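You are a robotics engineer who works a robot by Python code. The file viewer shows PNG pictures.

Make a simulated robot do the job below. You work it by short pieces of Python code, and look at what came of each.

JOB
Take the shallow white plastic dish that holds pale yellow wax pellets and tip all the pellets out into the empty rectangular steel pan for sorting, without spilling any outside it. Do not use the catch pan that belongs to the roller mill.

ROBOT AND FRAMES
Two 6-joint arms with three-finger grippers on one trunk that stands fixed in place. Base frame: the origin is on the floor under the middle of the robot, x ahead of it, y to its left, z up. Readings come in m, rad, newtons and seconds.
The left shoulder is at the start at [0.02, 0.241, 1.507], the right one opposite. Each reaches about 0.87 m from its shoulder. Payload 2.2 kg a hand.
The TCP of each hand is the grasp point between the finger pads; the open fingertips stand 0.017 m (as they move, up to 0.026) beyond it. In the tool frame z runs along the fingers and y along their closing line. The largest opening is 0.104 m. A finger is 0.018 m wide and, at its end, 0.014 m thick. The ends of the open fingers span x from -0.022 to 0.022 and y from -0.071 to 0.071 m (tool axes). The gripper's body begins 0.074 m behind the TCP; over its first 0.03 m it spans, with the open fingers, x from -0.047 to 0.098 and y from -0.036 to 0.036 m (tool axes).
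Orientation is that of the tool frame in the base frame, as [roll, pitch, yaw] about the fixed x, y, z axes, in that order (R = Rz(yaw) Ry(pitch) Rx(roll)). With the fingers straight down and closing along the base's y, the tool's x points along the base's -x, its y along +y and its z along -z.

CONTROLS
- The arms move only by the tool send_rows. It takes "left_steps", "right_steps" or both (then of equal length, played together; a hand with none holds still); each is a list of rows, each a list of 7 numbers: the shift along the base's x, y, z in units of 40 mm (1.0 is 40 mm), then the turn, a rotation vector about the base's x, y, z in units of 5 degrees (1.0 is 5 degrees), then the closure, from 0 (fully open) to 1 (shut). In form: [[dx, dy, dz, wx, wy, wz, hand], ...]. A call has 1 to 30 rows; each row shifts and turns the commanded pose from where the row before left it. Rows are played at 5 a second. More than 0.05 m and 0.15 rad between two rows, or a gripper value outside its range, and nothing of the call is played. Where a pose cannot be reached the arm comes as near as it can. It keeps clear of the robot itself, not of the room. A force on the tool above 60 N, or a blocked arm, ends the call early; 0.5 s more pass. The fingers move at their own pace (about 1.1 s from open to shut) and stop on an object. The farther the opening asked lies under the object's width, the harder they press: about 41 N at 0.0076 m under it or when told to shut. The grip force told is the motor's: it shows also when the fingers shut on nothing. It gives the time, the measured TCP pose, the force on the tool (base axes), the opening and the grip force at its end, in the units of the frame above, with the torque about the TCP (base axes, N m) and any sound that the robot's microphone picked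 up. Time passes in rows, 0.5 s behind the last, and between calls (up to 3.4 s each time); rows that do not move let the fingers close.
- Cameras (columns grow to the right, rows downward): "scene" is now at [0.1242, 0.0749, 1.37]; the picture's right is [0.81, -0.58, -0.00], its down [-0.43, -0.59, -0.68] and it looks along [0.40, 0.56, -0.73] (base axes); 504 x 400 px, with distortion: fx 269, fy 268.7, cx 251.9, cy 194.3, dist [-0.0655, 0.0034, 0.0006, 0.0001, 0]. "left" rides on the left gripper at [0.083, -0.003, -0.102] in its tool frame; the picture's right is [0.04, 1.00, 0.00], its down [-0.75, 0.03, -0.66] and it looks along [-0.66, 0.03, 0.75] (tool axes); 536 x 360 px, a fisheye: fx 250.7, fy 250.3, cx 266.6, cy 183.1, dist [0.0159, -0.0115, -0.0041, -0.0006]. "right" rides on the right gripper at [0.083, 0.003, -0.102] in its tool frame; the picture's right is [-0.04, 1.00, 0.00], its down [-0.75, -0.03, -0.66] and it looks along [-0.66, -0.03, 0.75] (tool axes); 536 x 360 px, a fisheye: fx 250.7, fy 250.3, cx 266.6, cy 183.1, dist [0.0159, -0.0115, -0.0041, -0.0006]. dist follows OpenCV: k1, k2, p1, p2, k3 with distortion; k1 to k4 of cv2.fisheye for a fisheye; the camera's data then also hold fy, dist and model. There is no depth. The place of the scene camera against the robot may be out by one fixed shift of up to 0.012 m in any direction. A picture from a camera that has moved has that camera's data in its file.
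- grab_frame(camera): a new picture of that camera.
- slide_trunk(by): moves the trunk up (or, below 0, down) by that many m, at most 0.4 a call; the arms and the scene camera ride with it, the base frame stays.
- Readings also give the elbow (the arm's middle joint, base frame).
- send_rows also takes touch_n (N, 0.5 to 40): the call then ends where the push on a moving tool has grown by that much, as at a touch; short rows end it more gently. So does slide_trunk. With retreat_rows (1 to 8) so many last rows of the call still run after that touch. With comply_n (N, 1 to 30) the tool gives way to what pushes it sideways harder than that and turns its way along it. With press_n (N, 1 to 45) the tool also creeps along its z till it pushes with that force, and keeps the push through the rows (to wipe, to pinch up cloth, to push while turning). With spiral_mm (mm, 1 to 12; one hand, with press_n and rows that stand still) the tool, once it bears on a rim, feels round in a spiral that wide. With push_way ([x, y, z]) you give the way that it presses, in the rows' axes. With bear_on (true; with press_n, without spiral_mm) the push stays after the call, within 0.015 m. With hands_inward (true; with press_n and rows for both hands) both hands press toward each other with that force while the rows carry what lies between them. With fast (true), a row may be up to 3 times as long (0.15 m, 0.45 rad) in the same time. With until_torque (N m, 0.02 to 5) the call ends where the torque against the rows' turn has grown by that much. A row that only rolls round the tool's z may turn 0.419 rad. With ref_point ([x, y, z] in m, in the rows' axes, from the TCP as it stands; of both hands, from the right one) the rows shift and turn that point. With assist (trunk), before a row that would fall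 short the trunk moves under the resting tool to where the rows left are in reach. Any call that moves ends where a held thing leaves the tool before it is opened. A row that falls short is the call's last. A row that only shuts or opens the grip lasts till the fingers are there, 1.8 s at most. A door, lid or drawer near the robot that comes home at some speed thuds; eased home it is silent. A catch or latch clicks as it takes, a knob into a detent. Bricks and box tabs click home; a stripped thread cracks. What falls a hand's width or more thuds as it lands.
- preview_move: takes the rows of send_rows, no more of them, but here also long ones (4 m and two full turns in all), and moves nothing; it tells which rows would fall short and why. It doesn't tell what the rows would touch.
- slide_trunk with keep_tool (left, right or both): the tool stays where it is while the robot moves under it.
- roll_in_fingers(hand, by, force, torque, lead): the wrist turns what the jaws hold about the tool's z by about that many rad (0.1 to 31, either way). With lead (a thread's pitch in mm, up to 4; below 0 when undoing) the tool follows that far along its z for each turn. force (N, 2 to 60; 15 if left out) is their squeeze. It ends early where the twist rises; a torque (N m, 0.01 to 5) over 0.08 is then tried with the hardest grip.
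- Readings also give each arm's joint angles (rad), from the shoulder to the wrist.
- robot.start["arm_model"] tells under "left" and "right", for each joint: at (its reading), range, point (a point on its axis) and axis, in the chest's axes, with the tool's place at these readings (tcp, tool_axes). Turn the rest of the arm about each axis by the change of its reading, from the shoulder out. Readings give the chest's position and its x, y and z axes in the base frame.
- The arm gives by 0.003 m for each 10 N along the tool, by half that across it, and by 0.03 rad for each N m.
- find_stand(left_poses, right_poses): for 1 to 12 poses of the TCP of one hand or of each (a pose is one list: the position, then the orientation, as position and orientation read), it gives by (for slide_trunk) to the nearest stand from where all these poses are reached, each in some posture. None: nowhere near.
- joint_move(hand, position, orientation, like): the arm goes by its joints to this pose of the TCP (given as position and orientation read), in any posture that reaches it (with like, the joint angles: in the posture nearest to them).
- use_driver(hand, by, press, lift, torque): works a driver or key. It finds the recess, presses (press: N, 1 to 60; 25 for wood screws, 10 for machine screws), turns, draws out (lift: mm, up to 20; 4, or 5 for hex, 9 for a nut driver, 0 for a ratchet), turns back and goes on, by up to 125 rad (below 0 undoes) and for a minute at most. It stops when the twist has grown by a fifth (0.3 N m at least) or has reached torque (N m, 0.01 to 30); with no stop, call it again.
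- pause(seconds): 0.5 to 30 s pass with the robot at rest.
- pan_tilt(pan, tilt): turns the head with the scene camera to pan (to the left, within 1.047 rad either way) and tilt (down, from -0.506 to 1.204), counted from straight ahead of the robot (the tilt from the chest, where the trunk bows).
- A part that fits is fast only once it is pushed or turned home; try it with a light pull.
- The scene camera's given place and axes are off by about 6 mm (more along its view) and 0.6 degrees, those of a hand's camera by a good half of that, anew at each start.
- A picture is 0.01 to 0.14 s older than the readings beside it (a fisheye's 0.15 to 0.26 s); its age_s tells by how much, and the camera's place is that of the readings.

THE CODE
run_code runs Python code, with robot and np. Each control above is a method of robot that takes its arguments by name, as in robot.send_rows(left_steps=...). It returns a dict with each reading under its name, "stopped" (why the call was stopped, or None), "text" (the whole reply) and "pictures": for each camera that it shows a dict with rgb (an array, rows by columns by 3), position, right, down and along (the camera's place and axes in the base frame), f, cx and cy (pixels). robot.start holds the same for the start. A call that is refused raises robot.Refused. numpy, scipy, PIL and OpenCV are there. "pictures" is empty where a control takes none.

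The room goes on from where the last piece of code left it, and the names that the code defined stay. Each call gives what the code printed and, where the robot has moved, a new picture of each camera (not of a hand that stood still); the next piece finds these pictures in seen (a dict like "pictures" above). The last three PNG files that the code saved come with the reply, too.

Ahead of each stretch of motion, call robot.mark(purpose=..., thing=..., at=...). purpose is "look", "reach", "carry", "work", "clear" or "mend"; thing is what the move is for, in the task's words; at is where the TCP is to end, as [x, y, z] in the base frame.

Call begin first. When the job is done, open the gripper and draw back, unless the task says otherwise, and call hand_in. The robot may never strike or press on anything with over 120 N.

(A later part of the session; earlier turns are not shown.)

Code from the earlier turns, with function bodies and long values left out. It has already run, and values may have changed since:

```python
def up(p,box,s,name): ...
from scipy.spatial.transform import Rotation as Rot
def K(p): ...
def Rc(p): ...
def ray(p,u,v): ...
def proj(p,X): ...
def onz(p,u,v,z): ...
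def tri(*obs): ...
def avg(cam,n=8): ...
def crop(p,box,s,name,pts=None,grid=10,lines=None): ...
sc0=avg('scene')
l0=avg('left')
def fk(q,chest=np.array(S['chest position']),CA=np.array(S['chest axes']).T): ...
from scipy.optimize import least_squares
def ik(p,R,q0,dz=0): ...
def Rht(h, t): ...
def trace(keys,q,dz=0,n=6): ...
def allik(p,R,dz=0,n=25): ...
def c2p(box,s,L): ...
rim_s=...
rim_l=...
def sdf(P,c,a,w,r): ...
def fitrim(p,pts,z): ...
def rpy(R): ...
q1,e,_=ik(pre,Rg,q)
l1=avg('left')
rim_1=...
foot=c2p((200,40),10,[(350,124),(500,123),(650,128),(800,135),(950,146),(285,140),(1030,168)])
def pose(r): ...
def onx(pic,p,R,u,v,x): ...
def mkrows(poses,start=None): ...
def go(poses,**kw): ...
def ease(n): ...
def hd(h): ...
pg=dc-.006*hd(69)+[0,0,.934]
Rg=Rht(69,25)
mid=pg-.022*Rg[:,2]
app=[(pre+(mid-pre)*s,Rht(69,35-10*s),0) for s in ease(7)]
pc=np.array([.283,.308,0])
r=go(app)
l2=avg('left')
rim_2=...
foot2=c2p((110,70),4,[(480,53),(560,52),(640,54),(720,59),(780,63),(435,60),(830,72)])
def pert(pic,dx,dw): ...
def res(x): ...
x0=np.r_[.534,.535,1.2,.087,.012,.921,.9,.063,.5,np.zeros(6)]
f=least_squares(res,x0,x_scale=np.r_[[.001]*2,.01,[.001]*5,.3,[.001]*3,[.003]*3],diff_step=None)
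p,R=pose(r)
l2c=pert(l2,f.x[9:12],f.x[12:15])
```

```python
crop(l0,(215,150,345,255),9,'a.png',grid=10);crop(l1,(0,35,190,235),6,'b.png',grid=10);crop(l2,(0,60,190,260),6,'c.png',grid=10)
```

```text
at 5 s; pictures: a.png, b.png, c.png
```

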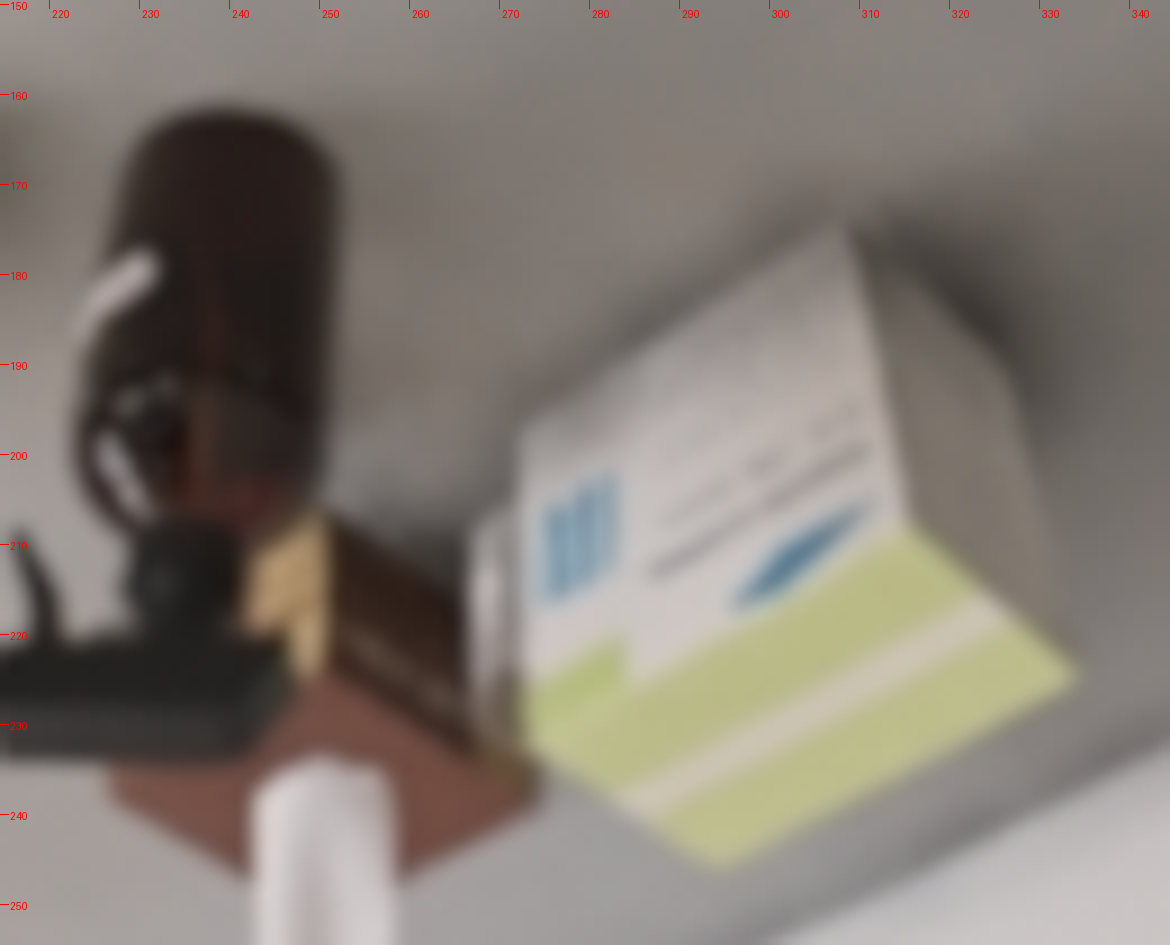

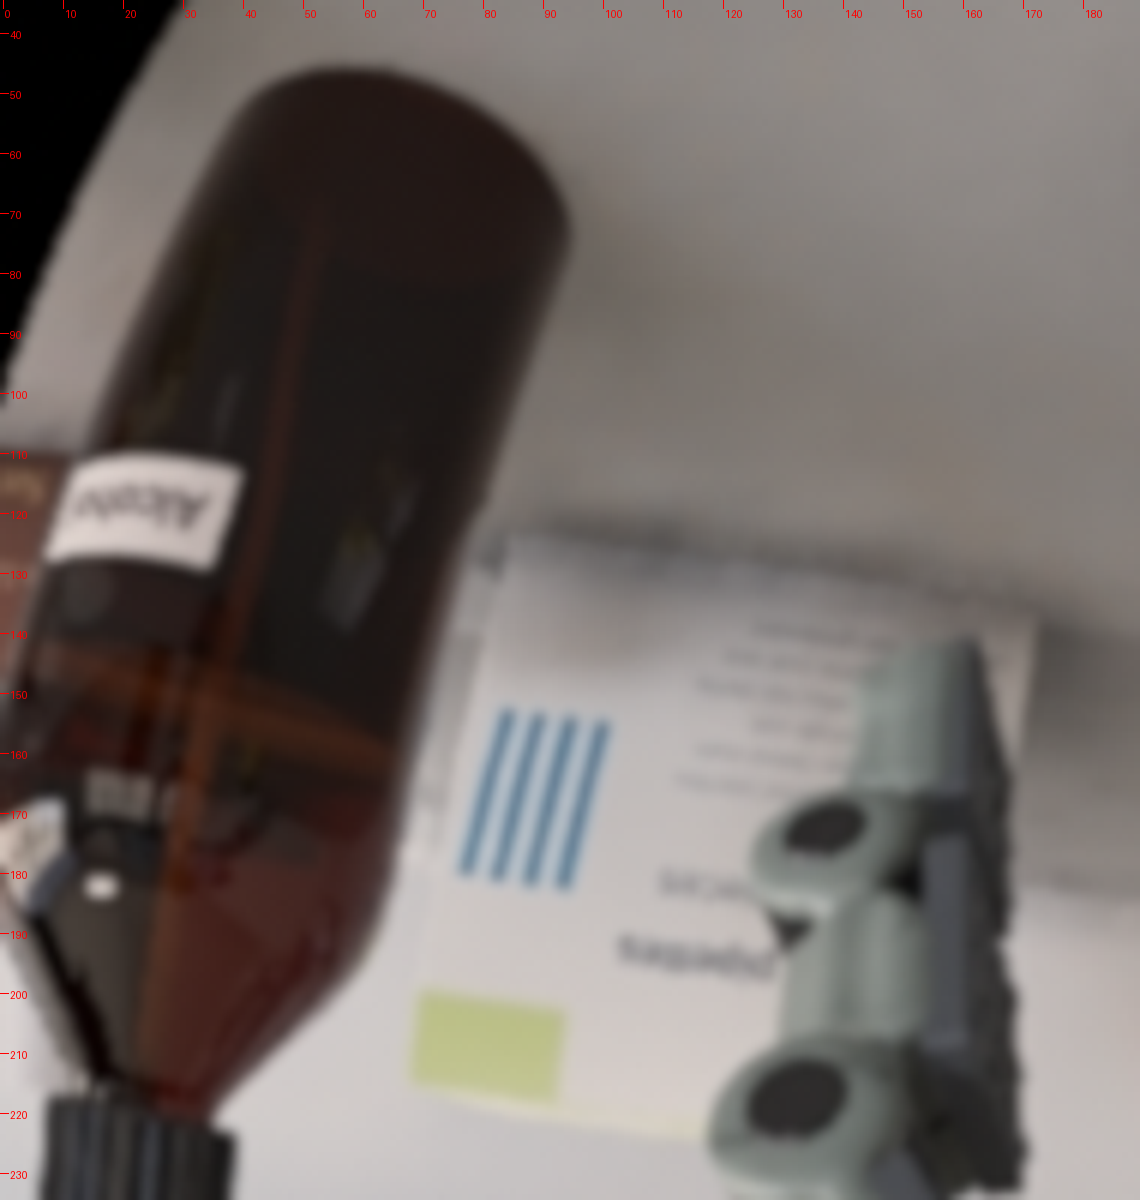

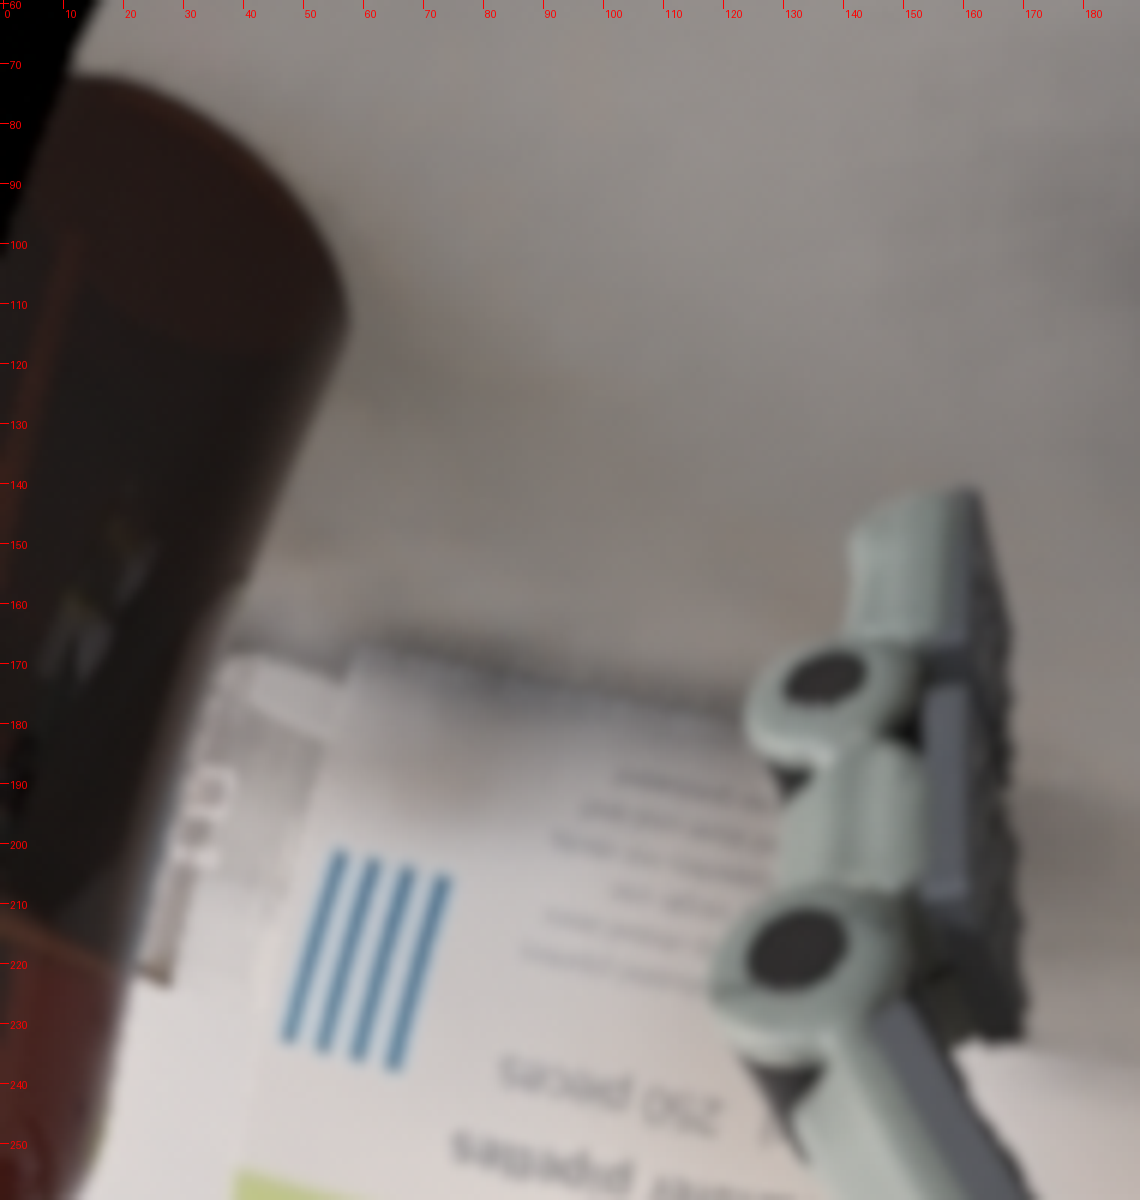

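```python
feats=[[(l0,308.3,174),(l1,172.3,136.5)],[(l0,272.3,196.5),(l1,84.5,123),(l2,58,166.5)],
 [(l0,283,201.5),(l1,100,154.5),(l2,73.5,205)],[(l0,275.5,217),(l1,77,180.5),(l2,47.3,233.5)],[(l0,284,219.5),(l1,94,202.7)],[(l0,231,176.8),(l1,40.3,112.3)]]
p2,R2=pose(r)
def res2(x,usefoot=False):
    out=res(x); nf=len(foot)+len(foot2); n0=len(rim_l)+len(rim_1)+len(rim_2)
    out[n0:n0+nf]*=0.3
    dx,dw=x[9:12],x[12:15];ex=[]
    for k,F in enumerate(feats):
        obs=[(pert(pp,dx,dw),u,v) for pp,u,v in F];X=x[15+3*k:18+3*k]
        for pp,u,v in obs: ex+=list((proj(pp,X)[0]-[u,v])/.8)
        if k<2: ex.append((X[2]-x[6])/.0005)
    q=pert(l2,dx,dw)
    a=onx(q,p2,R2,374.5,127.5,.022);b=onx(q,p2,R2,162,141,.009)
    ex+=[(a[2]-.017)/.002,(b[2]-.017)/.002,(a[1]+b[1])/.001]
    return np.r_[out,ex]
x0=np.r_[f.x,np.concatenate([tri(*F)[0] for F in feats])]
print([tri(*F) for F in feats])
f2=least_squares(res2,x0,x_scale=np.r_[[.001]*2,.01,[.001]*5,.3,[.001]*3,[.003]*3,[.001]*18])
print(f2.x[:15],np.degrees(f2.x[2]),np.sqrt(np.mean(f2.fun**2)));print(np.sqrt(np.diag(np.linalg.inv(f2.jac.T@f2.jac)))[:15]);print(f2.fun[-35:].round(1))
cal=lambda pic: pert(pic,f2.x[9:12],f2.x[12:15])
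```

```text
[(array([0.7048, 0.6171, 0.9006]), [0.0005, 0.0005]), (array([0.7964, 0.5202, 0.9008]), [0.0024, 0.0015, 0.0009]), (array([0.7759, 0.5484, 0.9417]), [0.0027, 0.0019, 0.0008]), (array([0.7944, 0.5283, 0.9828]), [0.0013, 0.0011, 0.0002]), (array([0.7733, 0.5491, 1.009 ]), [0.0007, 0.0007]), (array([0.6663, 0.4131, 0.9681]), [0.0003, 0.0003])]
[ 0.5349  0.5389  1.1973  0.0866  0.0133  0.9203  0.9014  0.0652  0.5697
 -0.002   0.0037  0.0003  0.0042  0.0062  0.0105] 68.60050929411449 0.5750379279172017
[0.0005 0.0013 0.0061 0.001  0.0007 0.001  0.0015 0.0021 0.2238 0.0007
 0.0007 0.001  0.0015 0.0028 0.0027]
[-0.3 -0.2  0.   0.4 -0.1 -1.4  0.4  0.4  0.   0.2  0.5 -0.2 -1.1  1.
  0.5 -0.3  0.3  0.1 -0.4  0.4  0.3 -0.1  0.   0.  -0.1  0.1  0.1 -0.
 -0.4  0.3  0.2 -0.   0.1  0.3 -0.4]
at 5 s; pictures: none, as the robot has not moved
```

```python
HG=68.7;TG=23
dc=np.array([.5349,.5389,0]); pg=dc-.006*hd(HG)+[-.0004,0,.9315]; Rg=Rht(HG,TG)
robot.mark(purpose='reach',thing='shallow white plastic dish with wax pellets',at=pg.tolist())
cl=lambda w:1-w/.104
r=go([(mid+(pg-mid)*s,Rht(69+(HG-69)*s,25+(TG-25)*s),cl(.090)*s) for s in np.arange(1,5)/4],touch_n=3)
l3=avg('left')
crop(l3,(110,70,440,260),4,'a.png',grid=20)
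```

```text
clock: 6.7
left_position: [0.532, 0.5317, 0.9307]
left_orientation: [3.14, 0.397, -1.945]
left_ft_force: [0.0, 0.0, 0.4]
left_torque: [0.02, 0.0, 0.0]
left_width: 0.0895
left_gripper_force: 0.0
left_joint angles: [0.613, 0.351, 0.0, 0.572, -0.063, -1.002, 1.049]
left_elbow: [0.2312, 0.3585, 1.2603]
left joints allow a turn about the tool's z of: [4.014, -1.92]
trunk travel left (down, up): [-0.699, 0.043]
chest position: [0.0008, 0.0006, 1.5068]
at 7 s; pictures: scene, left, a.png
```

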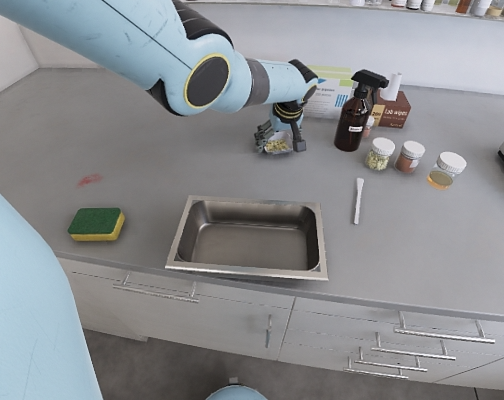

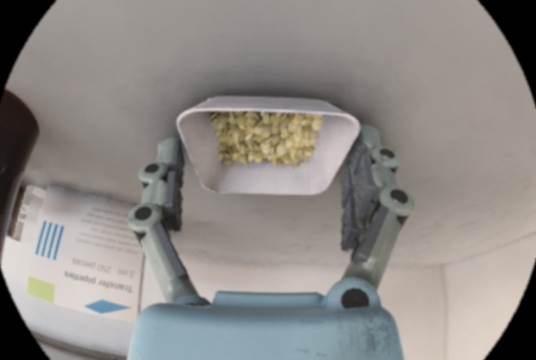

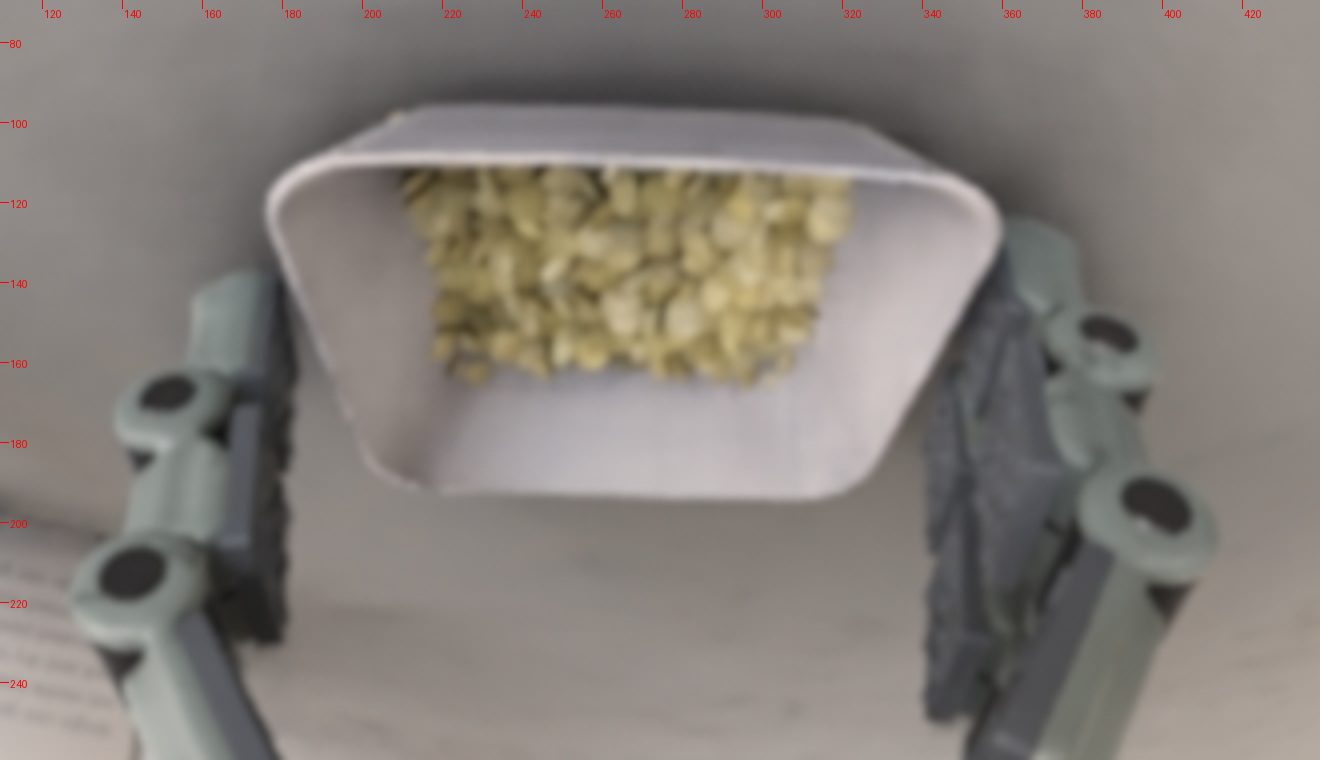

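```python
p,R=pose(r);q=cal(l3)
rim_3=c2p((110,70),4,[(266,210),(278,182),(320,158),(400,150),(520,149),(640,151),(760,157),(860,165),(940,172),(985,195),(1003,228),(985,275),(950,335),(915,398),(880,458),(850,490),(800,501),(700,499),(560,495),(440,492),(385,478),(358,440),(330,370),(295,285)])
print(fitrim(q,rim_3,.9203))
P=np.array([R.T@(onz(q,u,v,.9203)-p) for u,v in rim_3]);print(P[[10,11,12,13,14,21,22,23,0]])
for uv in c2p((110,70),4,[(1003,217),(1025,312),(1055,470),(1108,333),(1155,503)]): print(onx(q,p,R,*uv,.022))
for uv in c2p((110,70),4,[(277,272),(265,375),(248,543),(167,393),(133,573)]): print(onx(q,p,R,*uv,.009))
```

```text
(array([0.5356, 0.5405]), np.float64(68.1), array([0.0902, 0.0888, 0.013 ]))
[[ 0.0284  0.0435 -0.0006]
 [ 0.0196  0.0444  0.0031]
 [ 0.0064  0.0441  0.0087]
 [-0.0101  0.0442  0.0156]
 [-0.0295  0.0441  0.0237]
 [-0.0266 -0.0447  0.0224]
 [-0.0057 -0.0444  0.0136]
 [ 0.0141 -0.0444  0.0053]
 [ 0.0282 -0.0443 -0.0006]]
[0.022  0.0506 0.0156]
[ 0.022   0.0451 -0.0093]
[ 0.022   0.0387 -0.0373]
[ 0.022   0.0549 -0.0127]
[ 0.022   0.0481 -0.0418]
[ 0.009  -0.0512  0.0174]
[ 0.009  -0.0458 -0.0075]
[ 0.009  -0.0399 -0.036 ]
[ 0.009  -0.0579 -0.0113]
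[ 0.009  -0.0514 -0.0409]
at 7 s; pictures: none, as the robot has not moved
```

```python
G=cl(.078)
r=go([(pg,Rg,cl(.083)),(pg,Rg,G),(pg,Rg,G)])
l4=avg('left',4)
crop(l4,(110,70,440,260),4,'a.png',grid=20)
```

```text
clock: 7.8
left_position: [0.5321, 0.5312, 0.9307]
left_orientation: [3.138, 0.397, -1.945]
left_ft_force: [-1.2, -0.2, -0.8]
left_mean force: [0.14, 0.03, 0.35]
left_torque: [0.01, -0.02, 0.0]
left_width: 0.0836
left_gripper_force: 22.1
left_joint angles: [0.614, 0.349, 0.0, 0.569, -0.065, -1.002, 1.049]
left_elbow: [0.2329, 0.3572, 1.2595]
left joints allow a turn about the tool's z of: [4.014, -1.92]
trunk travel left (down, up): [-0.699, 0.043]
chest position: [0.0007, 0.0006, 1.5068]
at 8 s; pictures: scene, left, a.png
```

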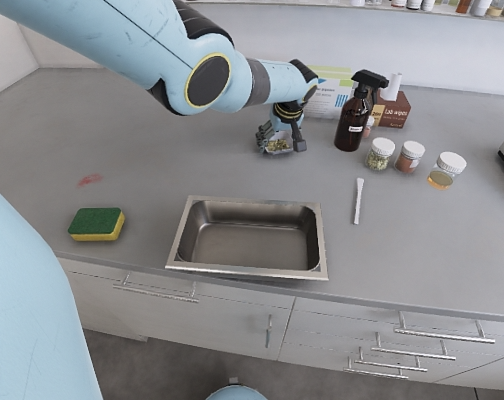

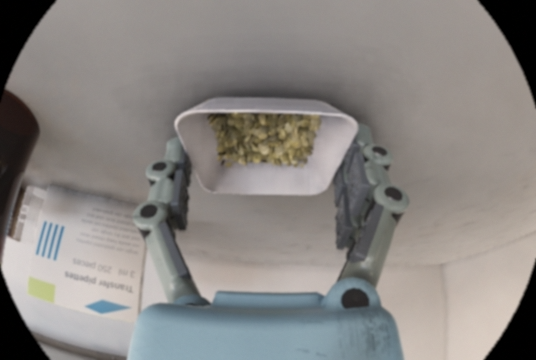

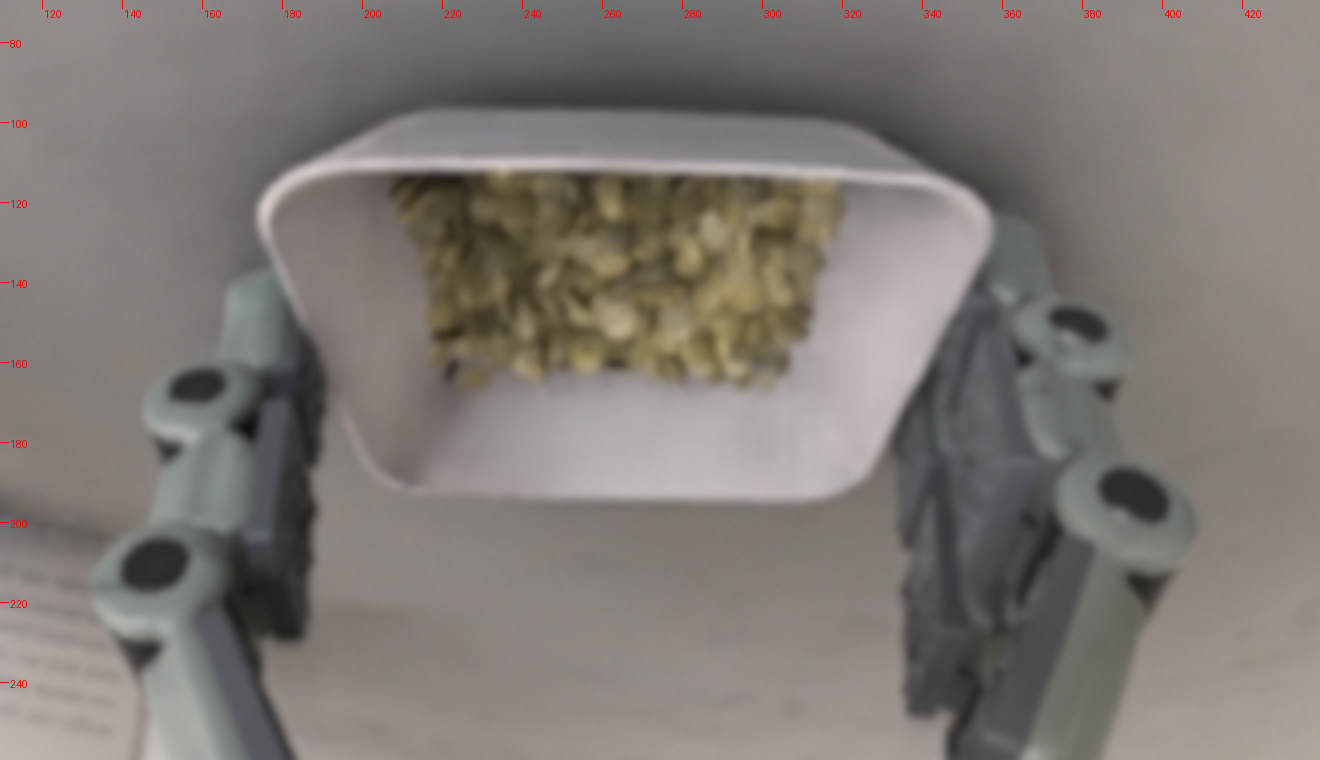

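```python
over=pc-hd(118)*.02+[0,0,1.025]
robot.mark(purpose='carry',thing='shallow white plastic dish with wax pellets',at=over.tolist())
lift=pg+[-.015,-.015,.07]
r=go([(pg+(lift-pg)*[s*s,s*s,s],Rg,G) for s in ease(7)])
l5=avg('left',4);sc5=avg('scene',4)
crop(l5,(110,70,440,260),4,'a.png',grid=20);crop(sc5,(220,70,340,170),8,'b.png',grid=20)
q=cal(l0)
for z in (.96,.966): print([onz(q,u,v,z) for u,v in [(105.7,44.3),(163.3,85),(230,0),(129,0)]])
print(fitrim(sc0,rim_s,.921),onz(sc0,302,117,.901),f2.x[15:18])
```

```text
clock: 9.6
left_position: [0.5178, 0.5166, 1.0007]
left_orientation: [3.138, 0.397, -1.945]
left_ft_force: [-0.5, -0.4, -0.2]
left_torque: [-0.02, 0.03, 0.03]
left_width: 0.0836
left_gripper_force: 22.7
left_joint angles: [0.424, 0.396, 0.0, 1.096, 0.014, -1.351, 1.059]
left_elbow: [0.1785, 0.3729, 1.23]
left joints allow a turn about the tool's z of: [4.014, -1.92]
trunk travel left (down, up): [-0.699, 0.043]
chest position: [0.0007, 0.0004, 1.5068]
[array([0.3267, 0.1624, 0.96  ]), array([0.4327, 0.2829, 0.96  ]), array([0.2708, 0.424 , 0.96  ]), array([0.2447, 0.229 , 0.96  ])]
[array([0.3261, 0.1664, 0.966 ]), array([0.4308, 0.2854, 0.966 ]), array([0.2709, 0.4247, 0.966 ]), array([0.2451, 0.2321, 0.966 ])]
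(array([0.5487, 0.544 ]), np.float64(69.6), array([0.0887, 0.0889, 0.013 ])) [0.7206 0.6197 0.901 ] [0.7056 0.6193 0.9013]
at 10 s; pictures: scene, left, a.png, b.png
```

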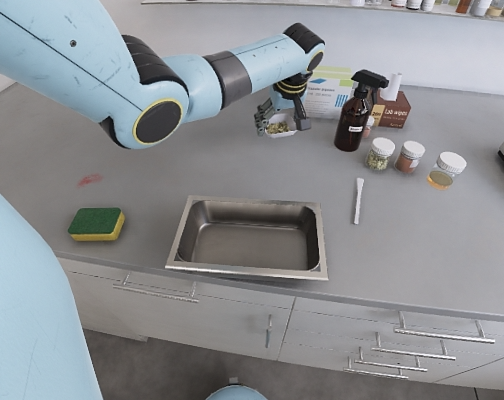

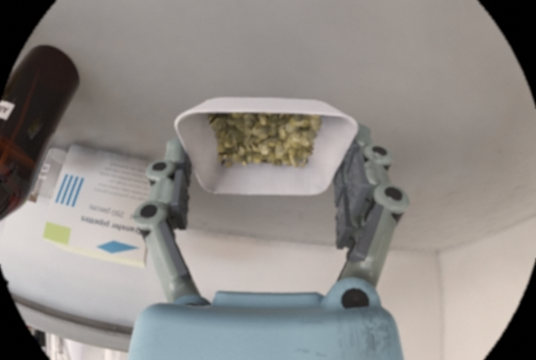

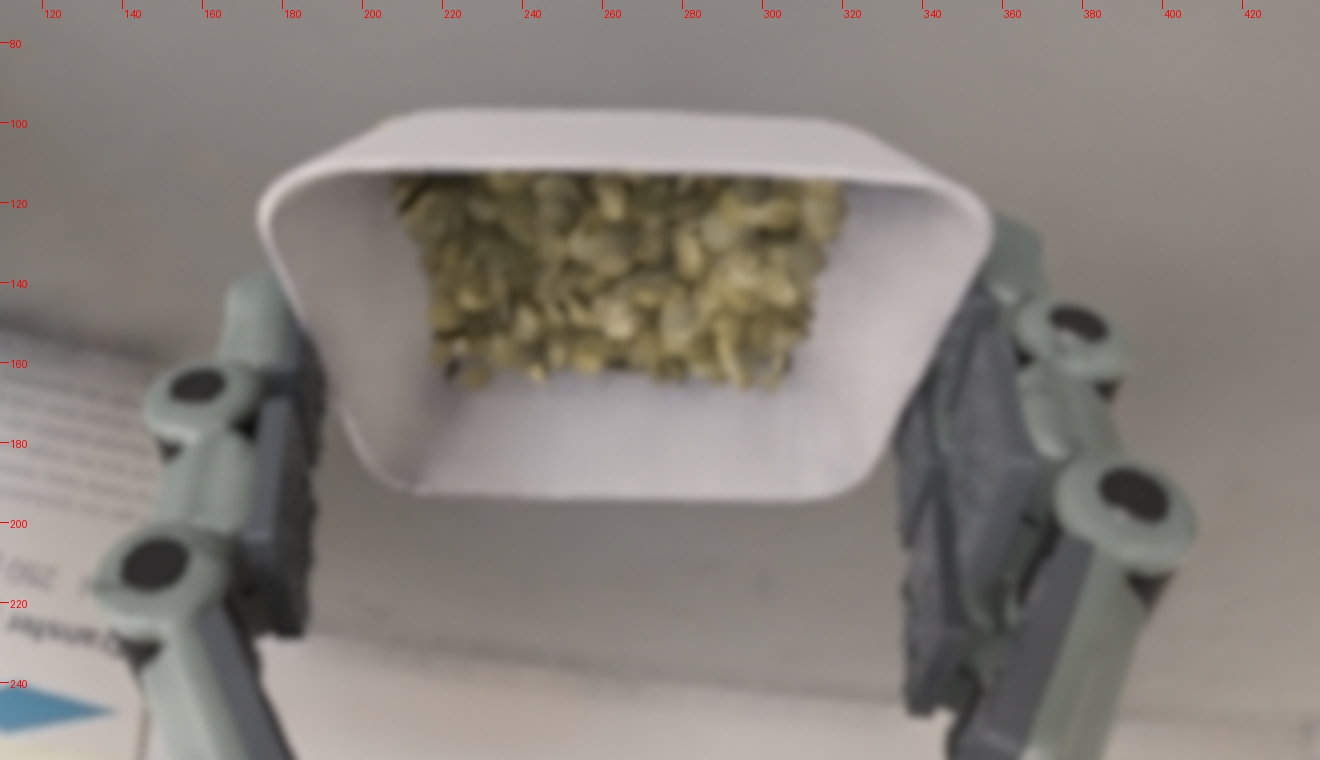

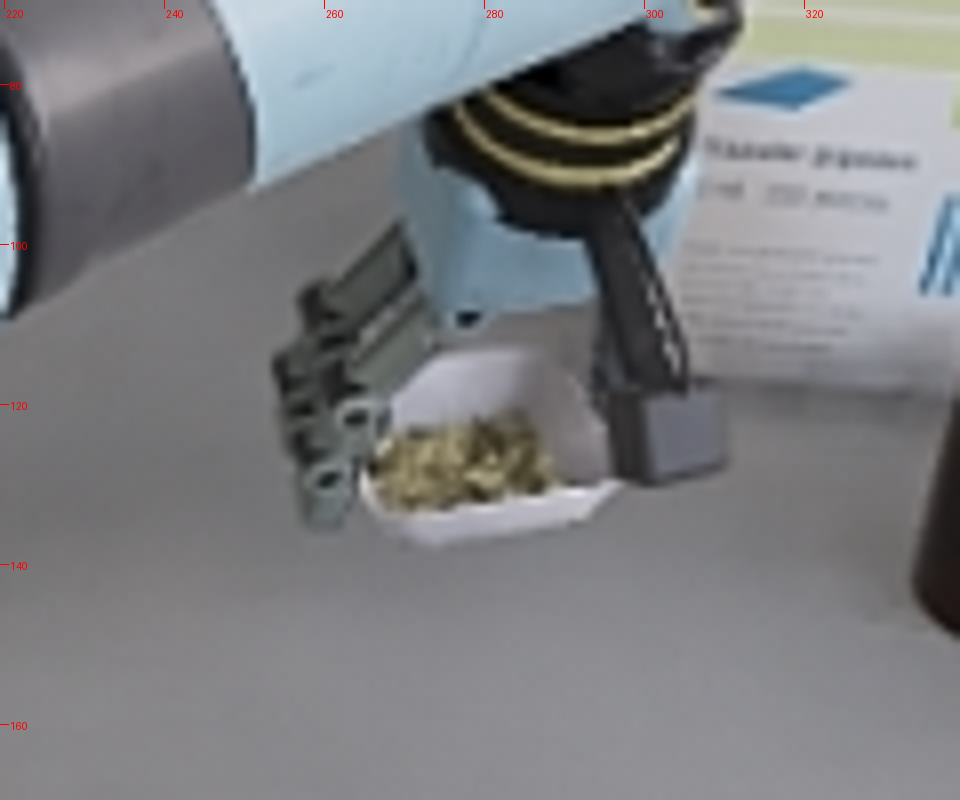

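```python
pc=np.array([.279,.310,0]); base=pc-.02*hd(139.3)
H0=116;T0=12
over=base+[0,0,1.022]
def sm(x): x=np.clip(x,0,1); return x*x*(3-2*x)
carry=[]
for s in ease(15):
    p_=lift+(over-lift)*s; p_[2]=lift[2]+(over[2]-lift[2])*s+.025*np.sin(np.pi*s**.8)
    carry.append((p_,Rht(HG+(H0-HG)*s,TG+(T0-TG)*sm((s-.7)/.3)),G))
def pourpose(th):
    z=np.interp(th,[11,45,78,92,108],[1.022,1.008,1.008,1.012,1.022])
    h=H0+(128-H0)*sm((th-11)/50)
    return (base+hd(139.3)*.012*sm((th-50)/58)+[0,0,z],Rht(h,TG-th),G)
seq=carry+[pourpose(th) for th in np.linspace(11,108,15)[1:]]
print(robot.preview_move(left_steps=mkrows(seq))['text'])
q=np.array(r['left_joint angles'])
for p_,R_,g in seq:
    q,e,pts=ik(p_,R_,q);print(p_.round(3),q.round(2),round(e,4),pts[3].round(2))
```

```text
every row is in reach
[0.514 0.515 1.004] [ 0.41  0.4   0.    1.12  0.01 -1.37  1.08] 0.0 [0.17 0.37 1.23]
[0.506 0.508 1.009] [ 0.38  0.39  0.    1.19  0.   -1.42  1.12] 0.0 [0.17 0.37 1.22]
[0.494 0.495 1.016] [ 0.34  0.38  0.    1.28 -0.01 -1.48  1.18] 0.0 [0.16 0.37 1.22]
[0.478 0.479 1.023] [ 0.3   0.37  0.    1.37 -0.03 -1.56  1.25] 0.0 [0.14 0.37 1.21]
[0.459 0.461 1.029] [ 0.25  0.35  0.    1.47 -0.05 -1.64  1.33] 0.0 [0.13 0.36 1.2 ]
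[0.439 0.44  1.033] [ 0.2   0.32  0.    1.57 -0.09 -1.72  1.42] 0.0 [0.12 0.35 1.19]
[0.417 0.419 1.036] [ 0.16  0.27  0.    1.65 -0.13 -1.8   1.5 ] 0.0 [0.1  0.33 1.19]
[0.395 0.397 1.036] [ 0.11  0.22  0.    1.72 -0.19 -1.86  1.57] 0.0 [0.09 0.32 1.18]
[0.373 0.375 1.035] [ 0.07  0.17  0.    1.78 -0.24 -1.9   1.64] 0.0 [0.07 0.3  1.17]
[0.352 0.354 1.032] [ 0.03  0.12  0.    1.84 -0.28 -1.94  1.71] 0.0 [0.06 0.28 1.17]
[0.333 0.336 1.029] [-0.02  0.11  0.    1.9  -0.22 -1.96  1.8 ] 0.0 [0.04 0.28 1.17]
[0.317 0.32  1.026] [-0.07  0.11  0.    1.95 -0.15 -1.97  1.89] 0.0 [0.03 0.28 1.16]
[0.305 0.308 1.024] [-0.11  0.1   0.    1.99 -0.12 -1.97  1.95] 0.0 [0.01 0.27 1.16]
[0.297 0.3   1.023] [-0.13  0.08  0.    2.01 -0.12 -1.97  1.98] 0.0 [0.   0.27 1.16]
[0.294 0.297 1.022] [-0.14  0.07  0.    2.02 -0.13 -1.97  1.99] 0.0 [0.   0.26 1.16]
[0.294 0.297 1.019] [-0.17  0.17  0.    2.04  0.1  -1.91  2.09] 0.0 [-0.01  0.3   1.17]
[0.294 0.297 1.016] [-0.22  0.28  0.    2.06  0.31 -1.8   2.2 ] 0.0 [-0.02  0.34  1.18]
[0.294 0.297 1.013] [-0.27  0.39  0.    2.06  0.49 -1.65  2.3 ] 0.0 [-0.04  0.37  1.19]
[0.294 0.297 1.011] [-0.33  0.48  0.    2.06  0.65 -1.48  2.37] 0.0 [-0.05  0.4   1.21]
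[0.294 0.297 1.008] [-0.4   0.57  0.    2.04  0.78 -1.28  2.39] 0.0 [-0.06  0.43  1.23]
[0.294 0.297 1.008] [-0.46  0.64  0.    2.02  0.91 -1.09  2.38] 0.0 [-0.08  0.45  1.25]
[0.294 0.298 1.008] [-0.52  0.69  0.    1.98  1.07 -0.91  2.29] 0.0 [-0.08  0.46  1.26]
[0.292 0.298 1.008] [-0.56  0.72  0.    1.93  1.28 -0.77  2.12] 0.0 [-0.09  0.47  1.27]
[0.291 0.3   1.008] [-0.58  0.73  0.    1.86  1.53 -0.69  1.87] 0.0 [-0.1   0.47  1.28]
[0.289 0.301 1.009] [-0.59  0.72  0.    1.79  1.81 -0.67  1.6 ] 0.0 [-0.1   0.47  1.28]
[0.288 0.302 1.011] [-0.58  0.69  0.    1.71  2.06 -0.72  1.34] 0.0 [-0.1   0.46  1.27]
[0.286 0.304 1.013] [-0.56  0.66  0.    1.62  2.25 -0.81  1.15] 0.0 [-0.1   0.45  1.26]
[0.285 0.304 1.018] [-0.54  0.63  0.    1.53  2.39 -0.93  1.01] 0.0 [-0.1   0.44  1.25]
[0.285 0.305 1.022] [-0.49  0.59  0.    1.44  2.48 -1.05  0.92] 0.0 [-0.09  0.43  1.24]
at 10 s; pictures: scene
```

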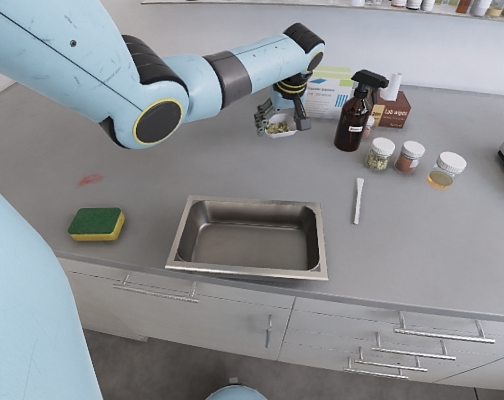

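```python
robot.mark(purpose='carry',thing='shallow white plastic dish with wax pellets',at=over.tolist())
r=go(carry)
l6=avg('left',4);sc6=avg('scene',4)
crop(l6,(0,0,536,360),3,'a.png',grid=20);crop(sc6,(120,100,400,320),5,'b.png',grid=20)
```

```text
clock: 13.0
left_position: [0.2943, 0.296, 1.0213]
left_orientation: [3.14, 0.21, -1.118]
left_ft_force: [0.0, -0.1, -0.2]
left_torque: [-0.01, 0.02, -0.01]
left_width: 0.0836
left_gripper_force: 23.5
left_joint angles: [-0.138, 0.065, 0.0, 2.018, -0.134, -1.97, 1.983]
left_elbow: [0.0016, 0.265, 1.1646]
left joints allow a turn about the tool's z of: [4.887, -0.873]
trunk travel left (down, up): [-0.699, 0.043]
chest position: [0.0007, 0.0004, 1.5068]
at 13 s; pictures: scene, left, a.png, b.png
```

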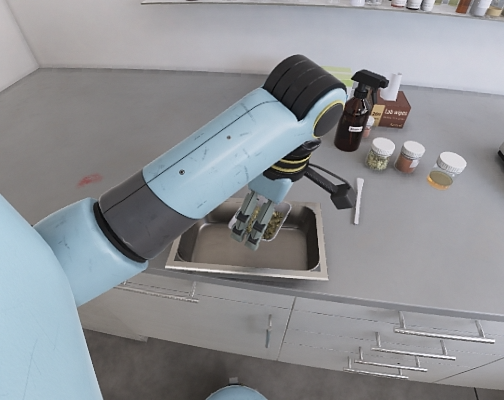

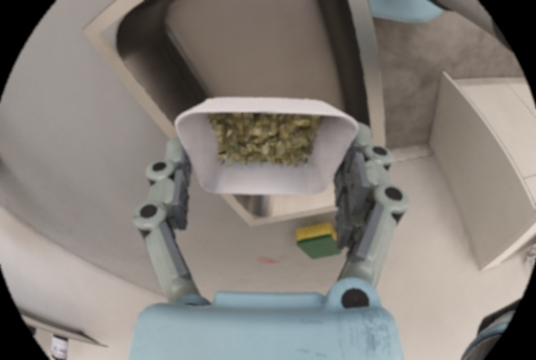

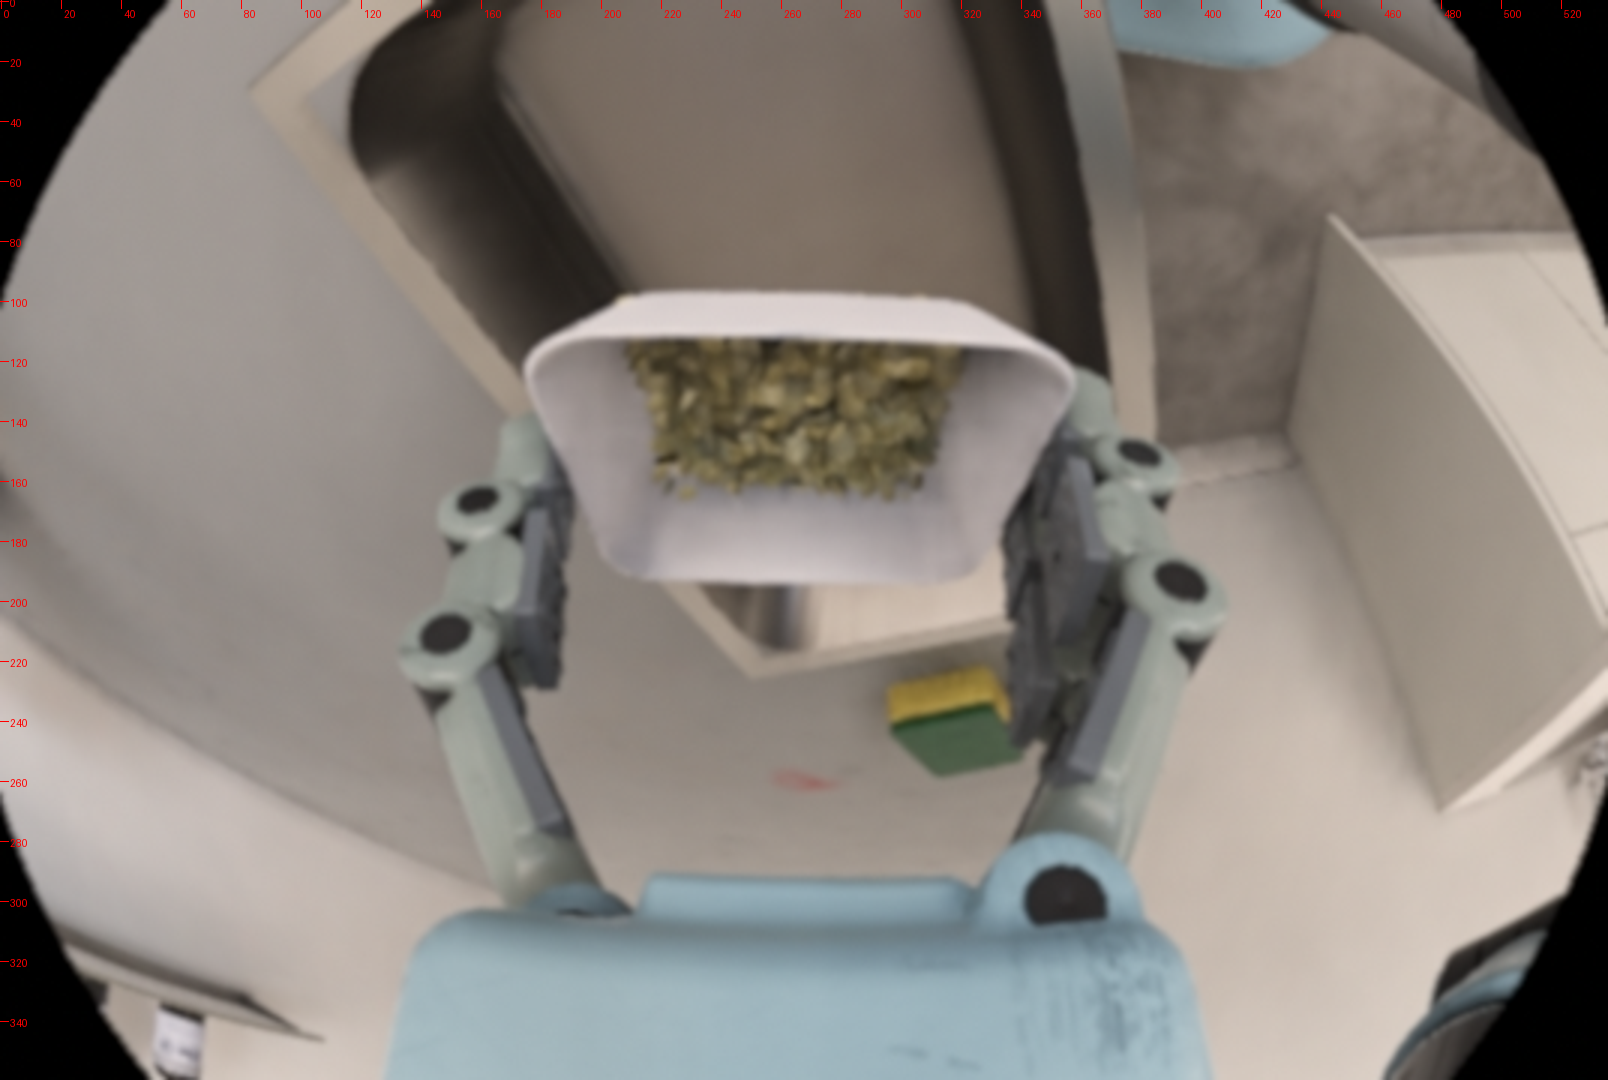

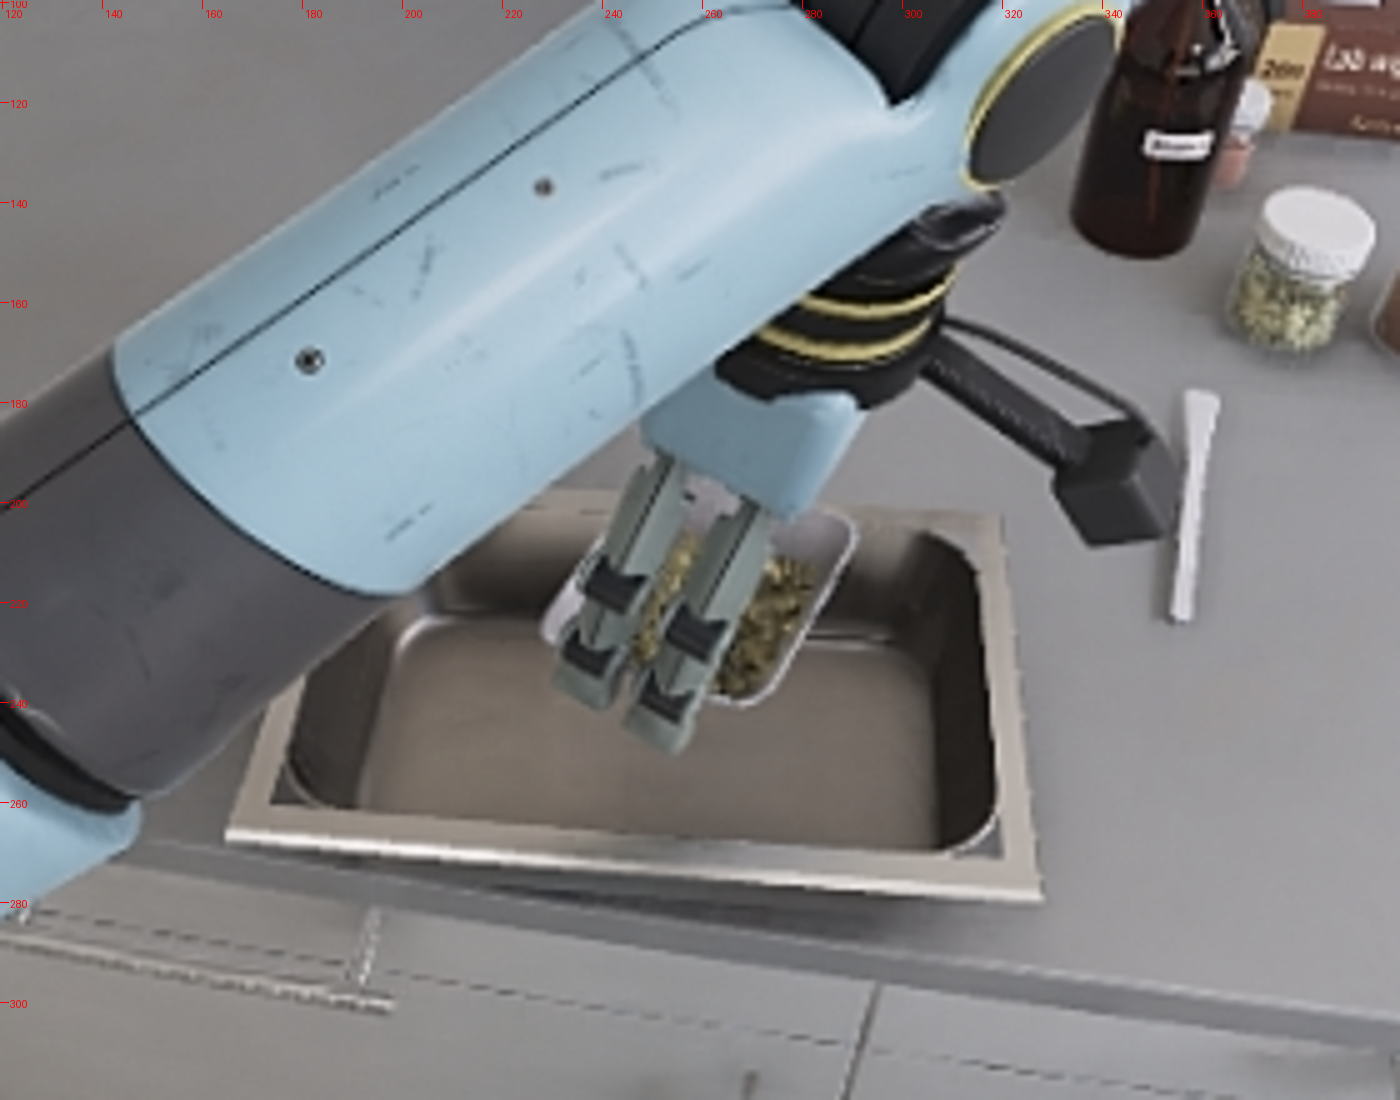

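```python
q=cal(l6)
X,e=tri((q,82,30),(cal(l0),163.3,85));print(X,e)
ax=np.array([hd(139.3),hd(49.3)]).T
for z in (X[2],.966):
    for uv in [(82,30),(249,226),(335,212),(384.5,140),(371,20),(369,110),(351,20),(125,62),(172,122)]:
        print(z,uv,((onz(q,*uv,z)-pc)@ax).round(4))
```

```text
[0.431  0.2852 0.9658] [0.0002, 0.0002]
0.9657617854492636 (82, 30) [-0.1316  0.0805]
0.9657617854492636 (249, 226) [0.1347 0.0822]
0.9657617854492636 (335, 212) [ 0.1416 -0.023 ]
0.9657617854492636 (384.5, 140) [ 0.0419 -0.0815]
0.9657617854492636 (371, 20) [-0.0606 -0.0807]
0.9657617854492636 (369, 110) [ 0.0065 -0.0705]
0.9657617854492636 (351, 20) [-0.0631 -0.0688]
0.9657617854492636 (125, 62) [-0.0937  0.0682]
0.9657617854492636 (172, 122) [-0.0357  0.0685]
0.966 (82, 30) [-0.1315  0.0803]
0.966 (249, 226) [0.1343 0.082 ]
0.966 (335, 212) [ 0.1411 -0.023 ]
0.966 (384.5, 140) [ 0.0416 -0.0814]
0.966 (371, 20) [-0.0607 -0.0806]
0.966 (369, 110) [ 0.0063 -0.0704]
0.966 (351, 20) [-0.0632 -0.0687]
0.966 (125, 62) [-0.0937  0.068 ]
0.966 (172, 122) [-0.0358  0.0683]
at 13 s; pictures: none, as the robot has not moved
```

```python
def pourpose(th):
    z=np.interp(th,[11,45,80,92,108],[1.022,1.005,1.005,1.010,1.021])
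    h=H0+(128-H0)*sm((th-11)/50)
    return (base+hd(139.3)*.012*sm((th-50)/58)+[0,0,z],Rht(h,TG-th),G)
steps=[1.5,3,4,4,4,4,3.5,3,2.5]+[2]*18+[1.5,1,.5]
ths=11+np.cumsum(steps);print(ths)
robot.mark(purpose='work',thing='tip the wax pellets into the rectangular steel pan',at=pourpose(100)[0].tolist())
r=go([pourpose(t) for t in ths])
l7=avg('left',4);sc7=avg('scene',4)
crop(l7,(0,0,536,360),3,'a.png',grid=20);crop(sc7,(120,100,400,320),5,'b.png',grid=20)
```

```text
[12.5 15.5 19.5 23.5 27.5 31.5 35.  38.  40.5 42.5 44.5 46.5 48.5 50.5
 52.5 54.5 56.5 58.5 60.5 62.5 64.5 66.5 68.5 70.5 72.5 74.5 76.5 78.
 79.  79.5]
clock: 19.3
left_position: [0.2901, 0.3015, 1.0046]
left_orientation: [-3.139, -0.983, -0.907]
left_ft_force: [1.3, 0.8, 0.1]
left_torque: [0.0, -0.01, -0.01]
left_width: 0.0836
left_gripper_force: 22.7
left_joint angles: [-0.586, 0.71, 0.0, 1.785, 1.78, -0.674, 1.62]
left_elbow: [-0.0981, 0.4665, 1.2709]
left joints allow a turn about the tool's z of: [4.538, -1.396]
trunk travel left (down, up): [-0.699, 0.043]
chest position: [0.0005, 0.0006, 1.5068]
at 20 s; pictures: scene, left, a.png, b.png
```

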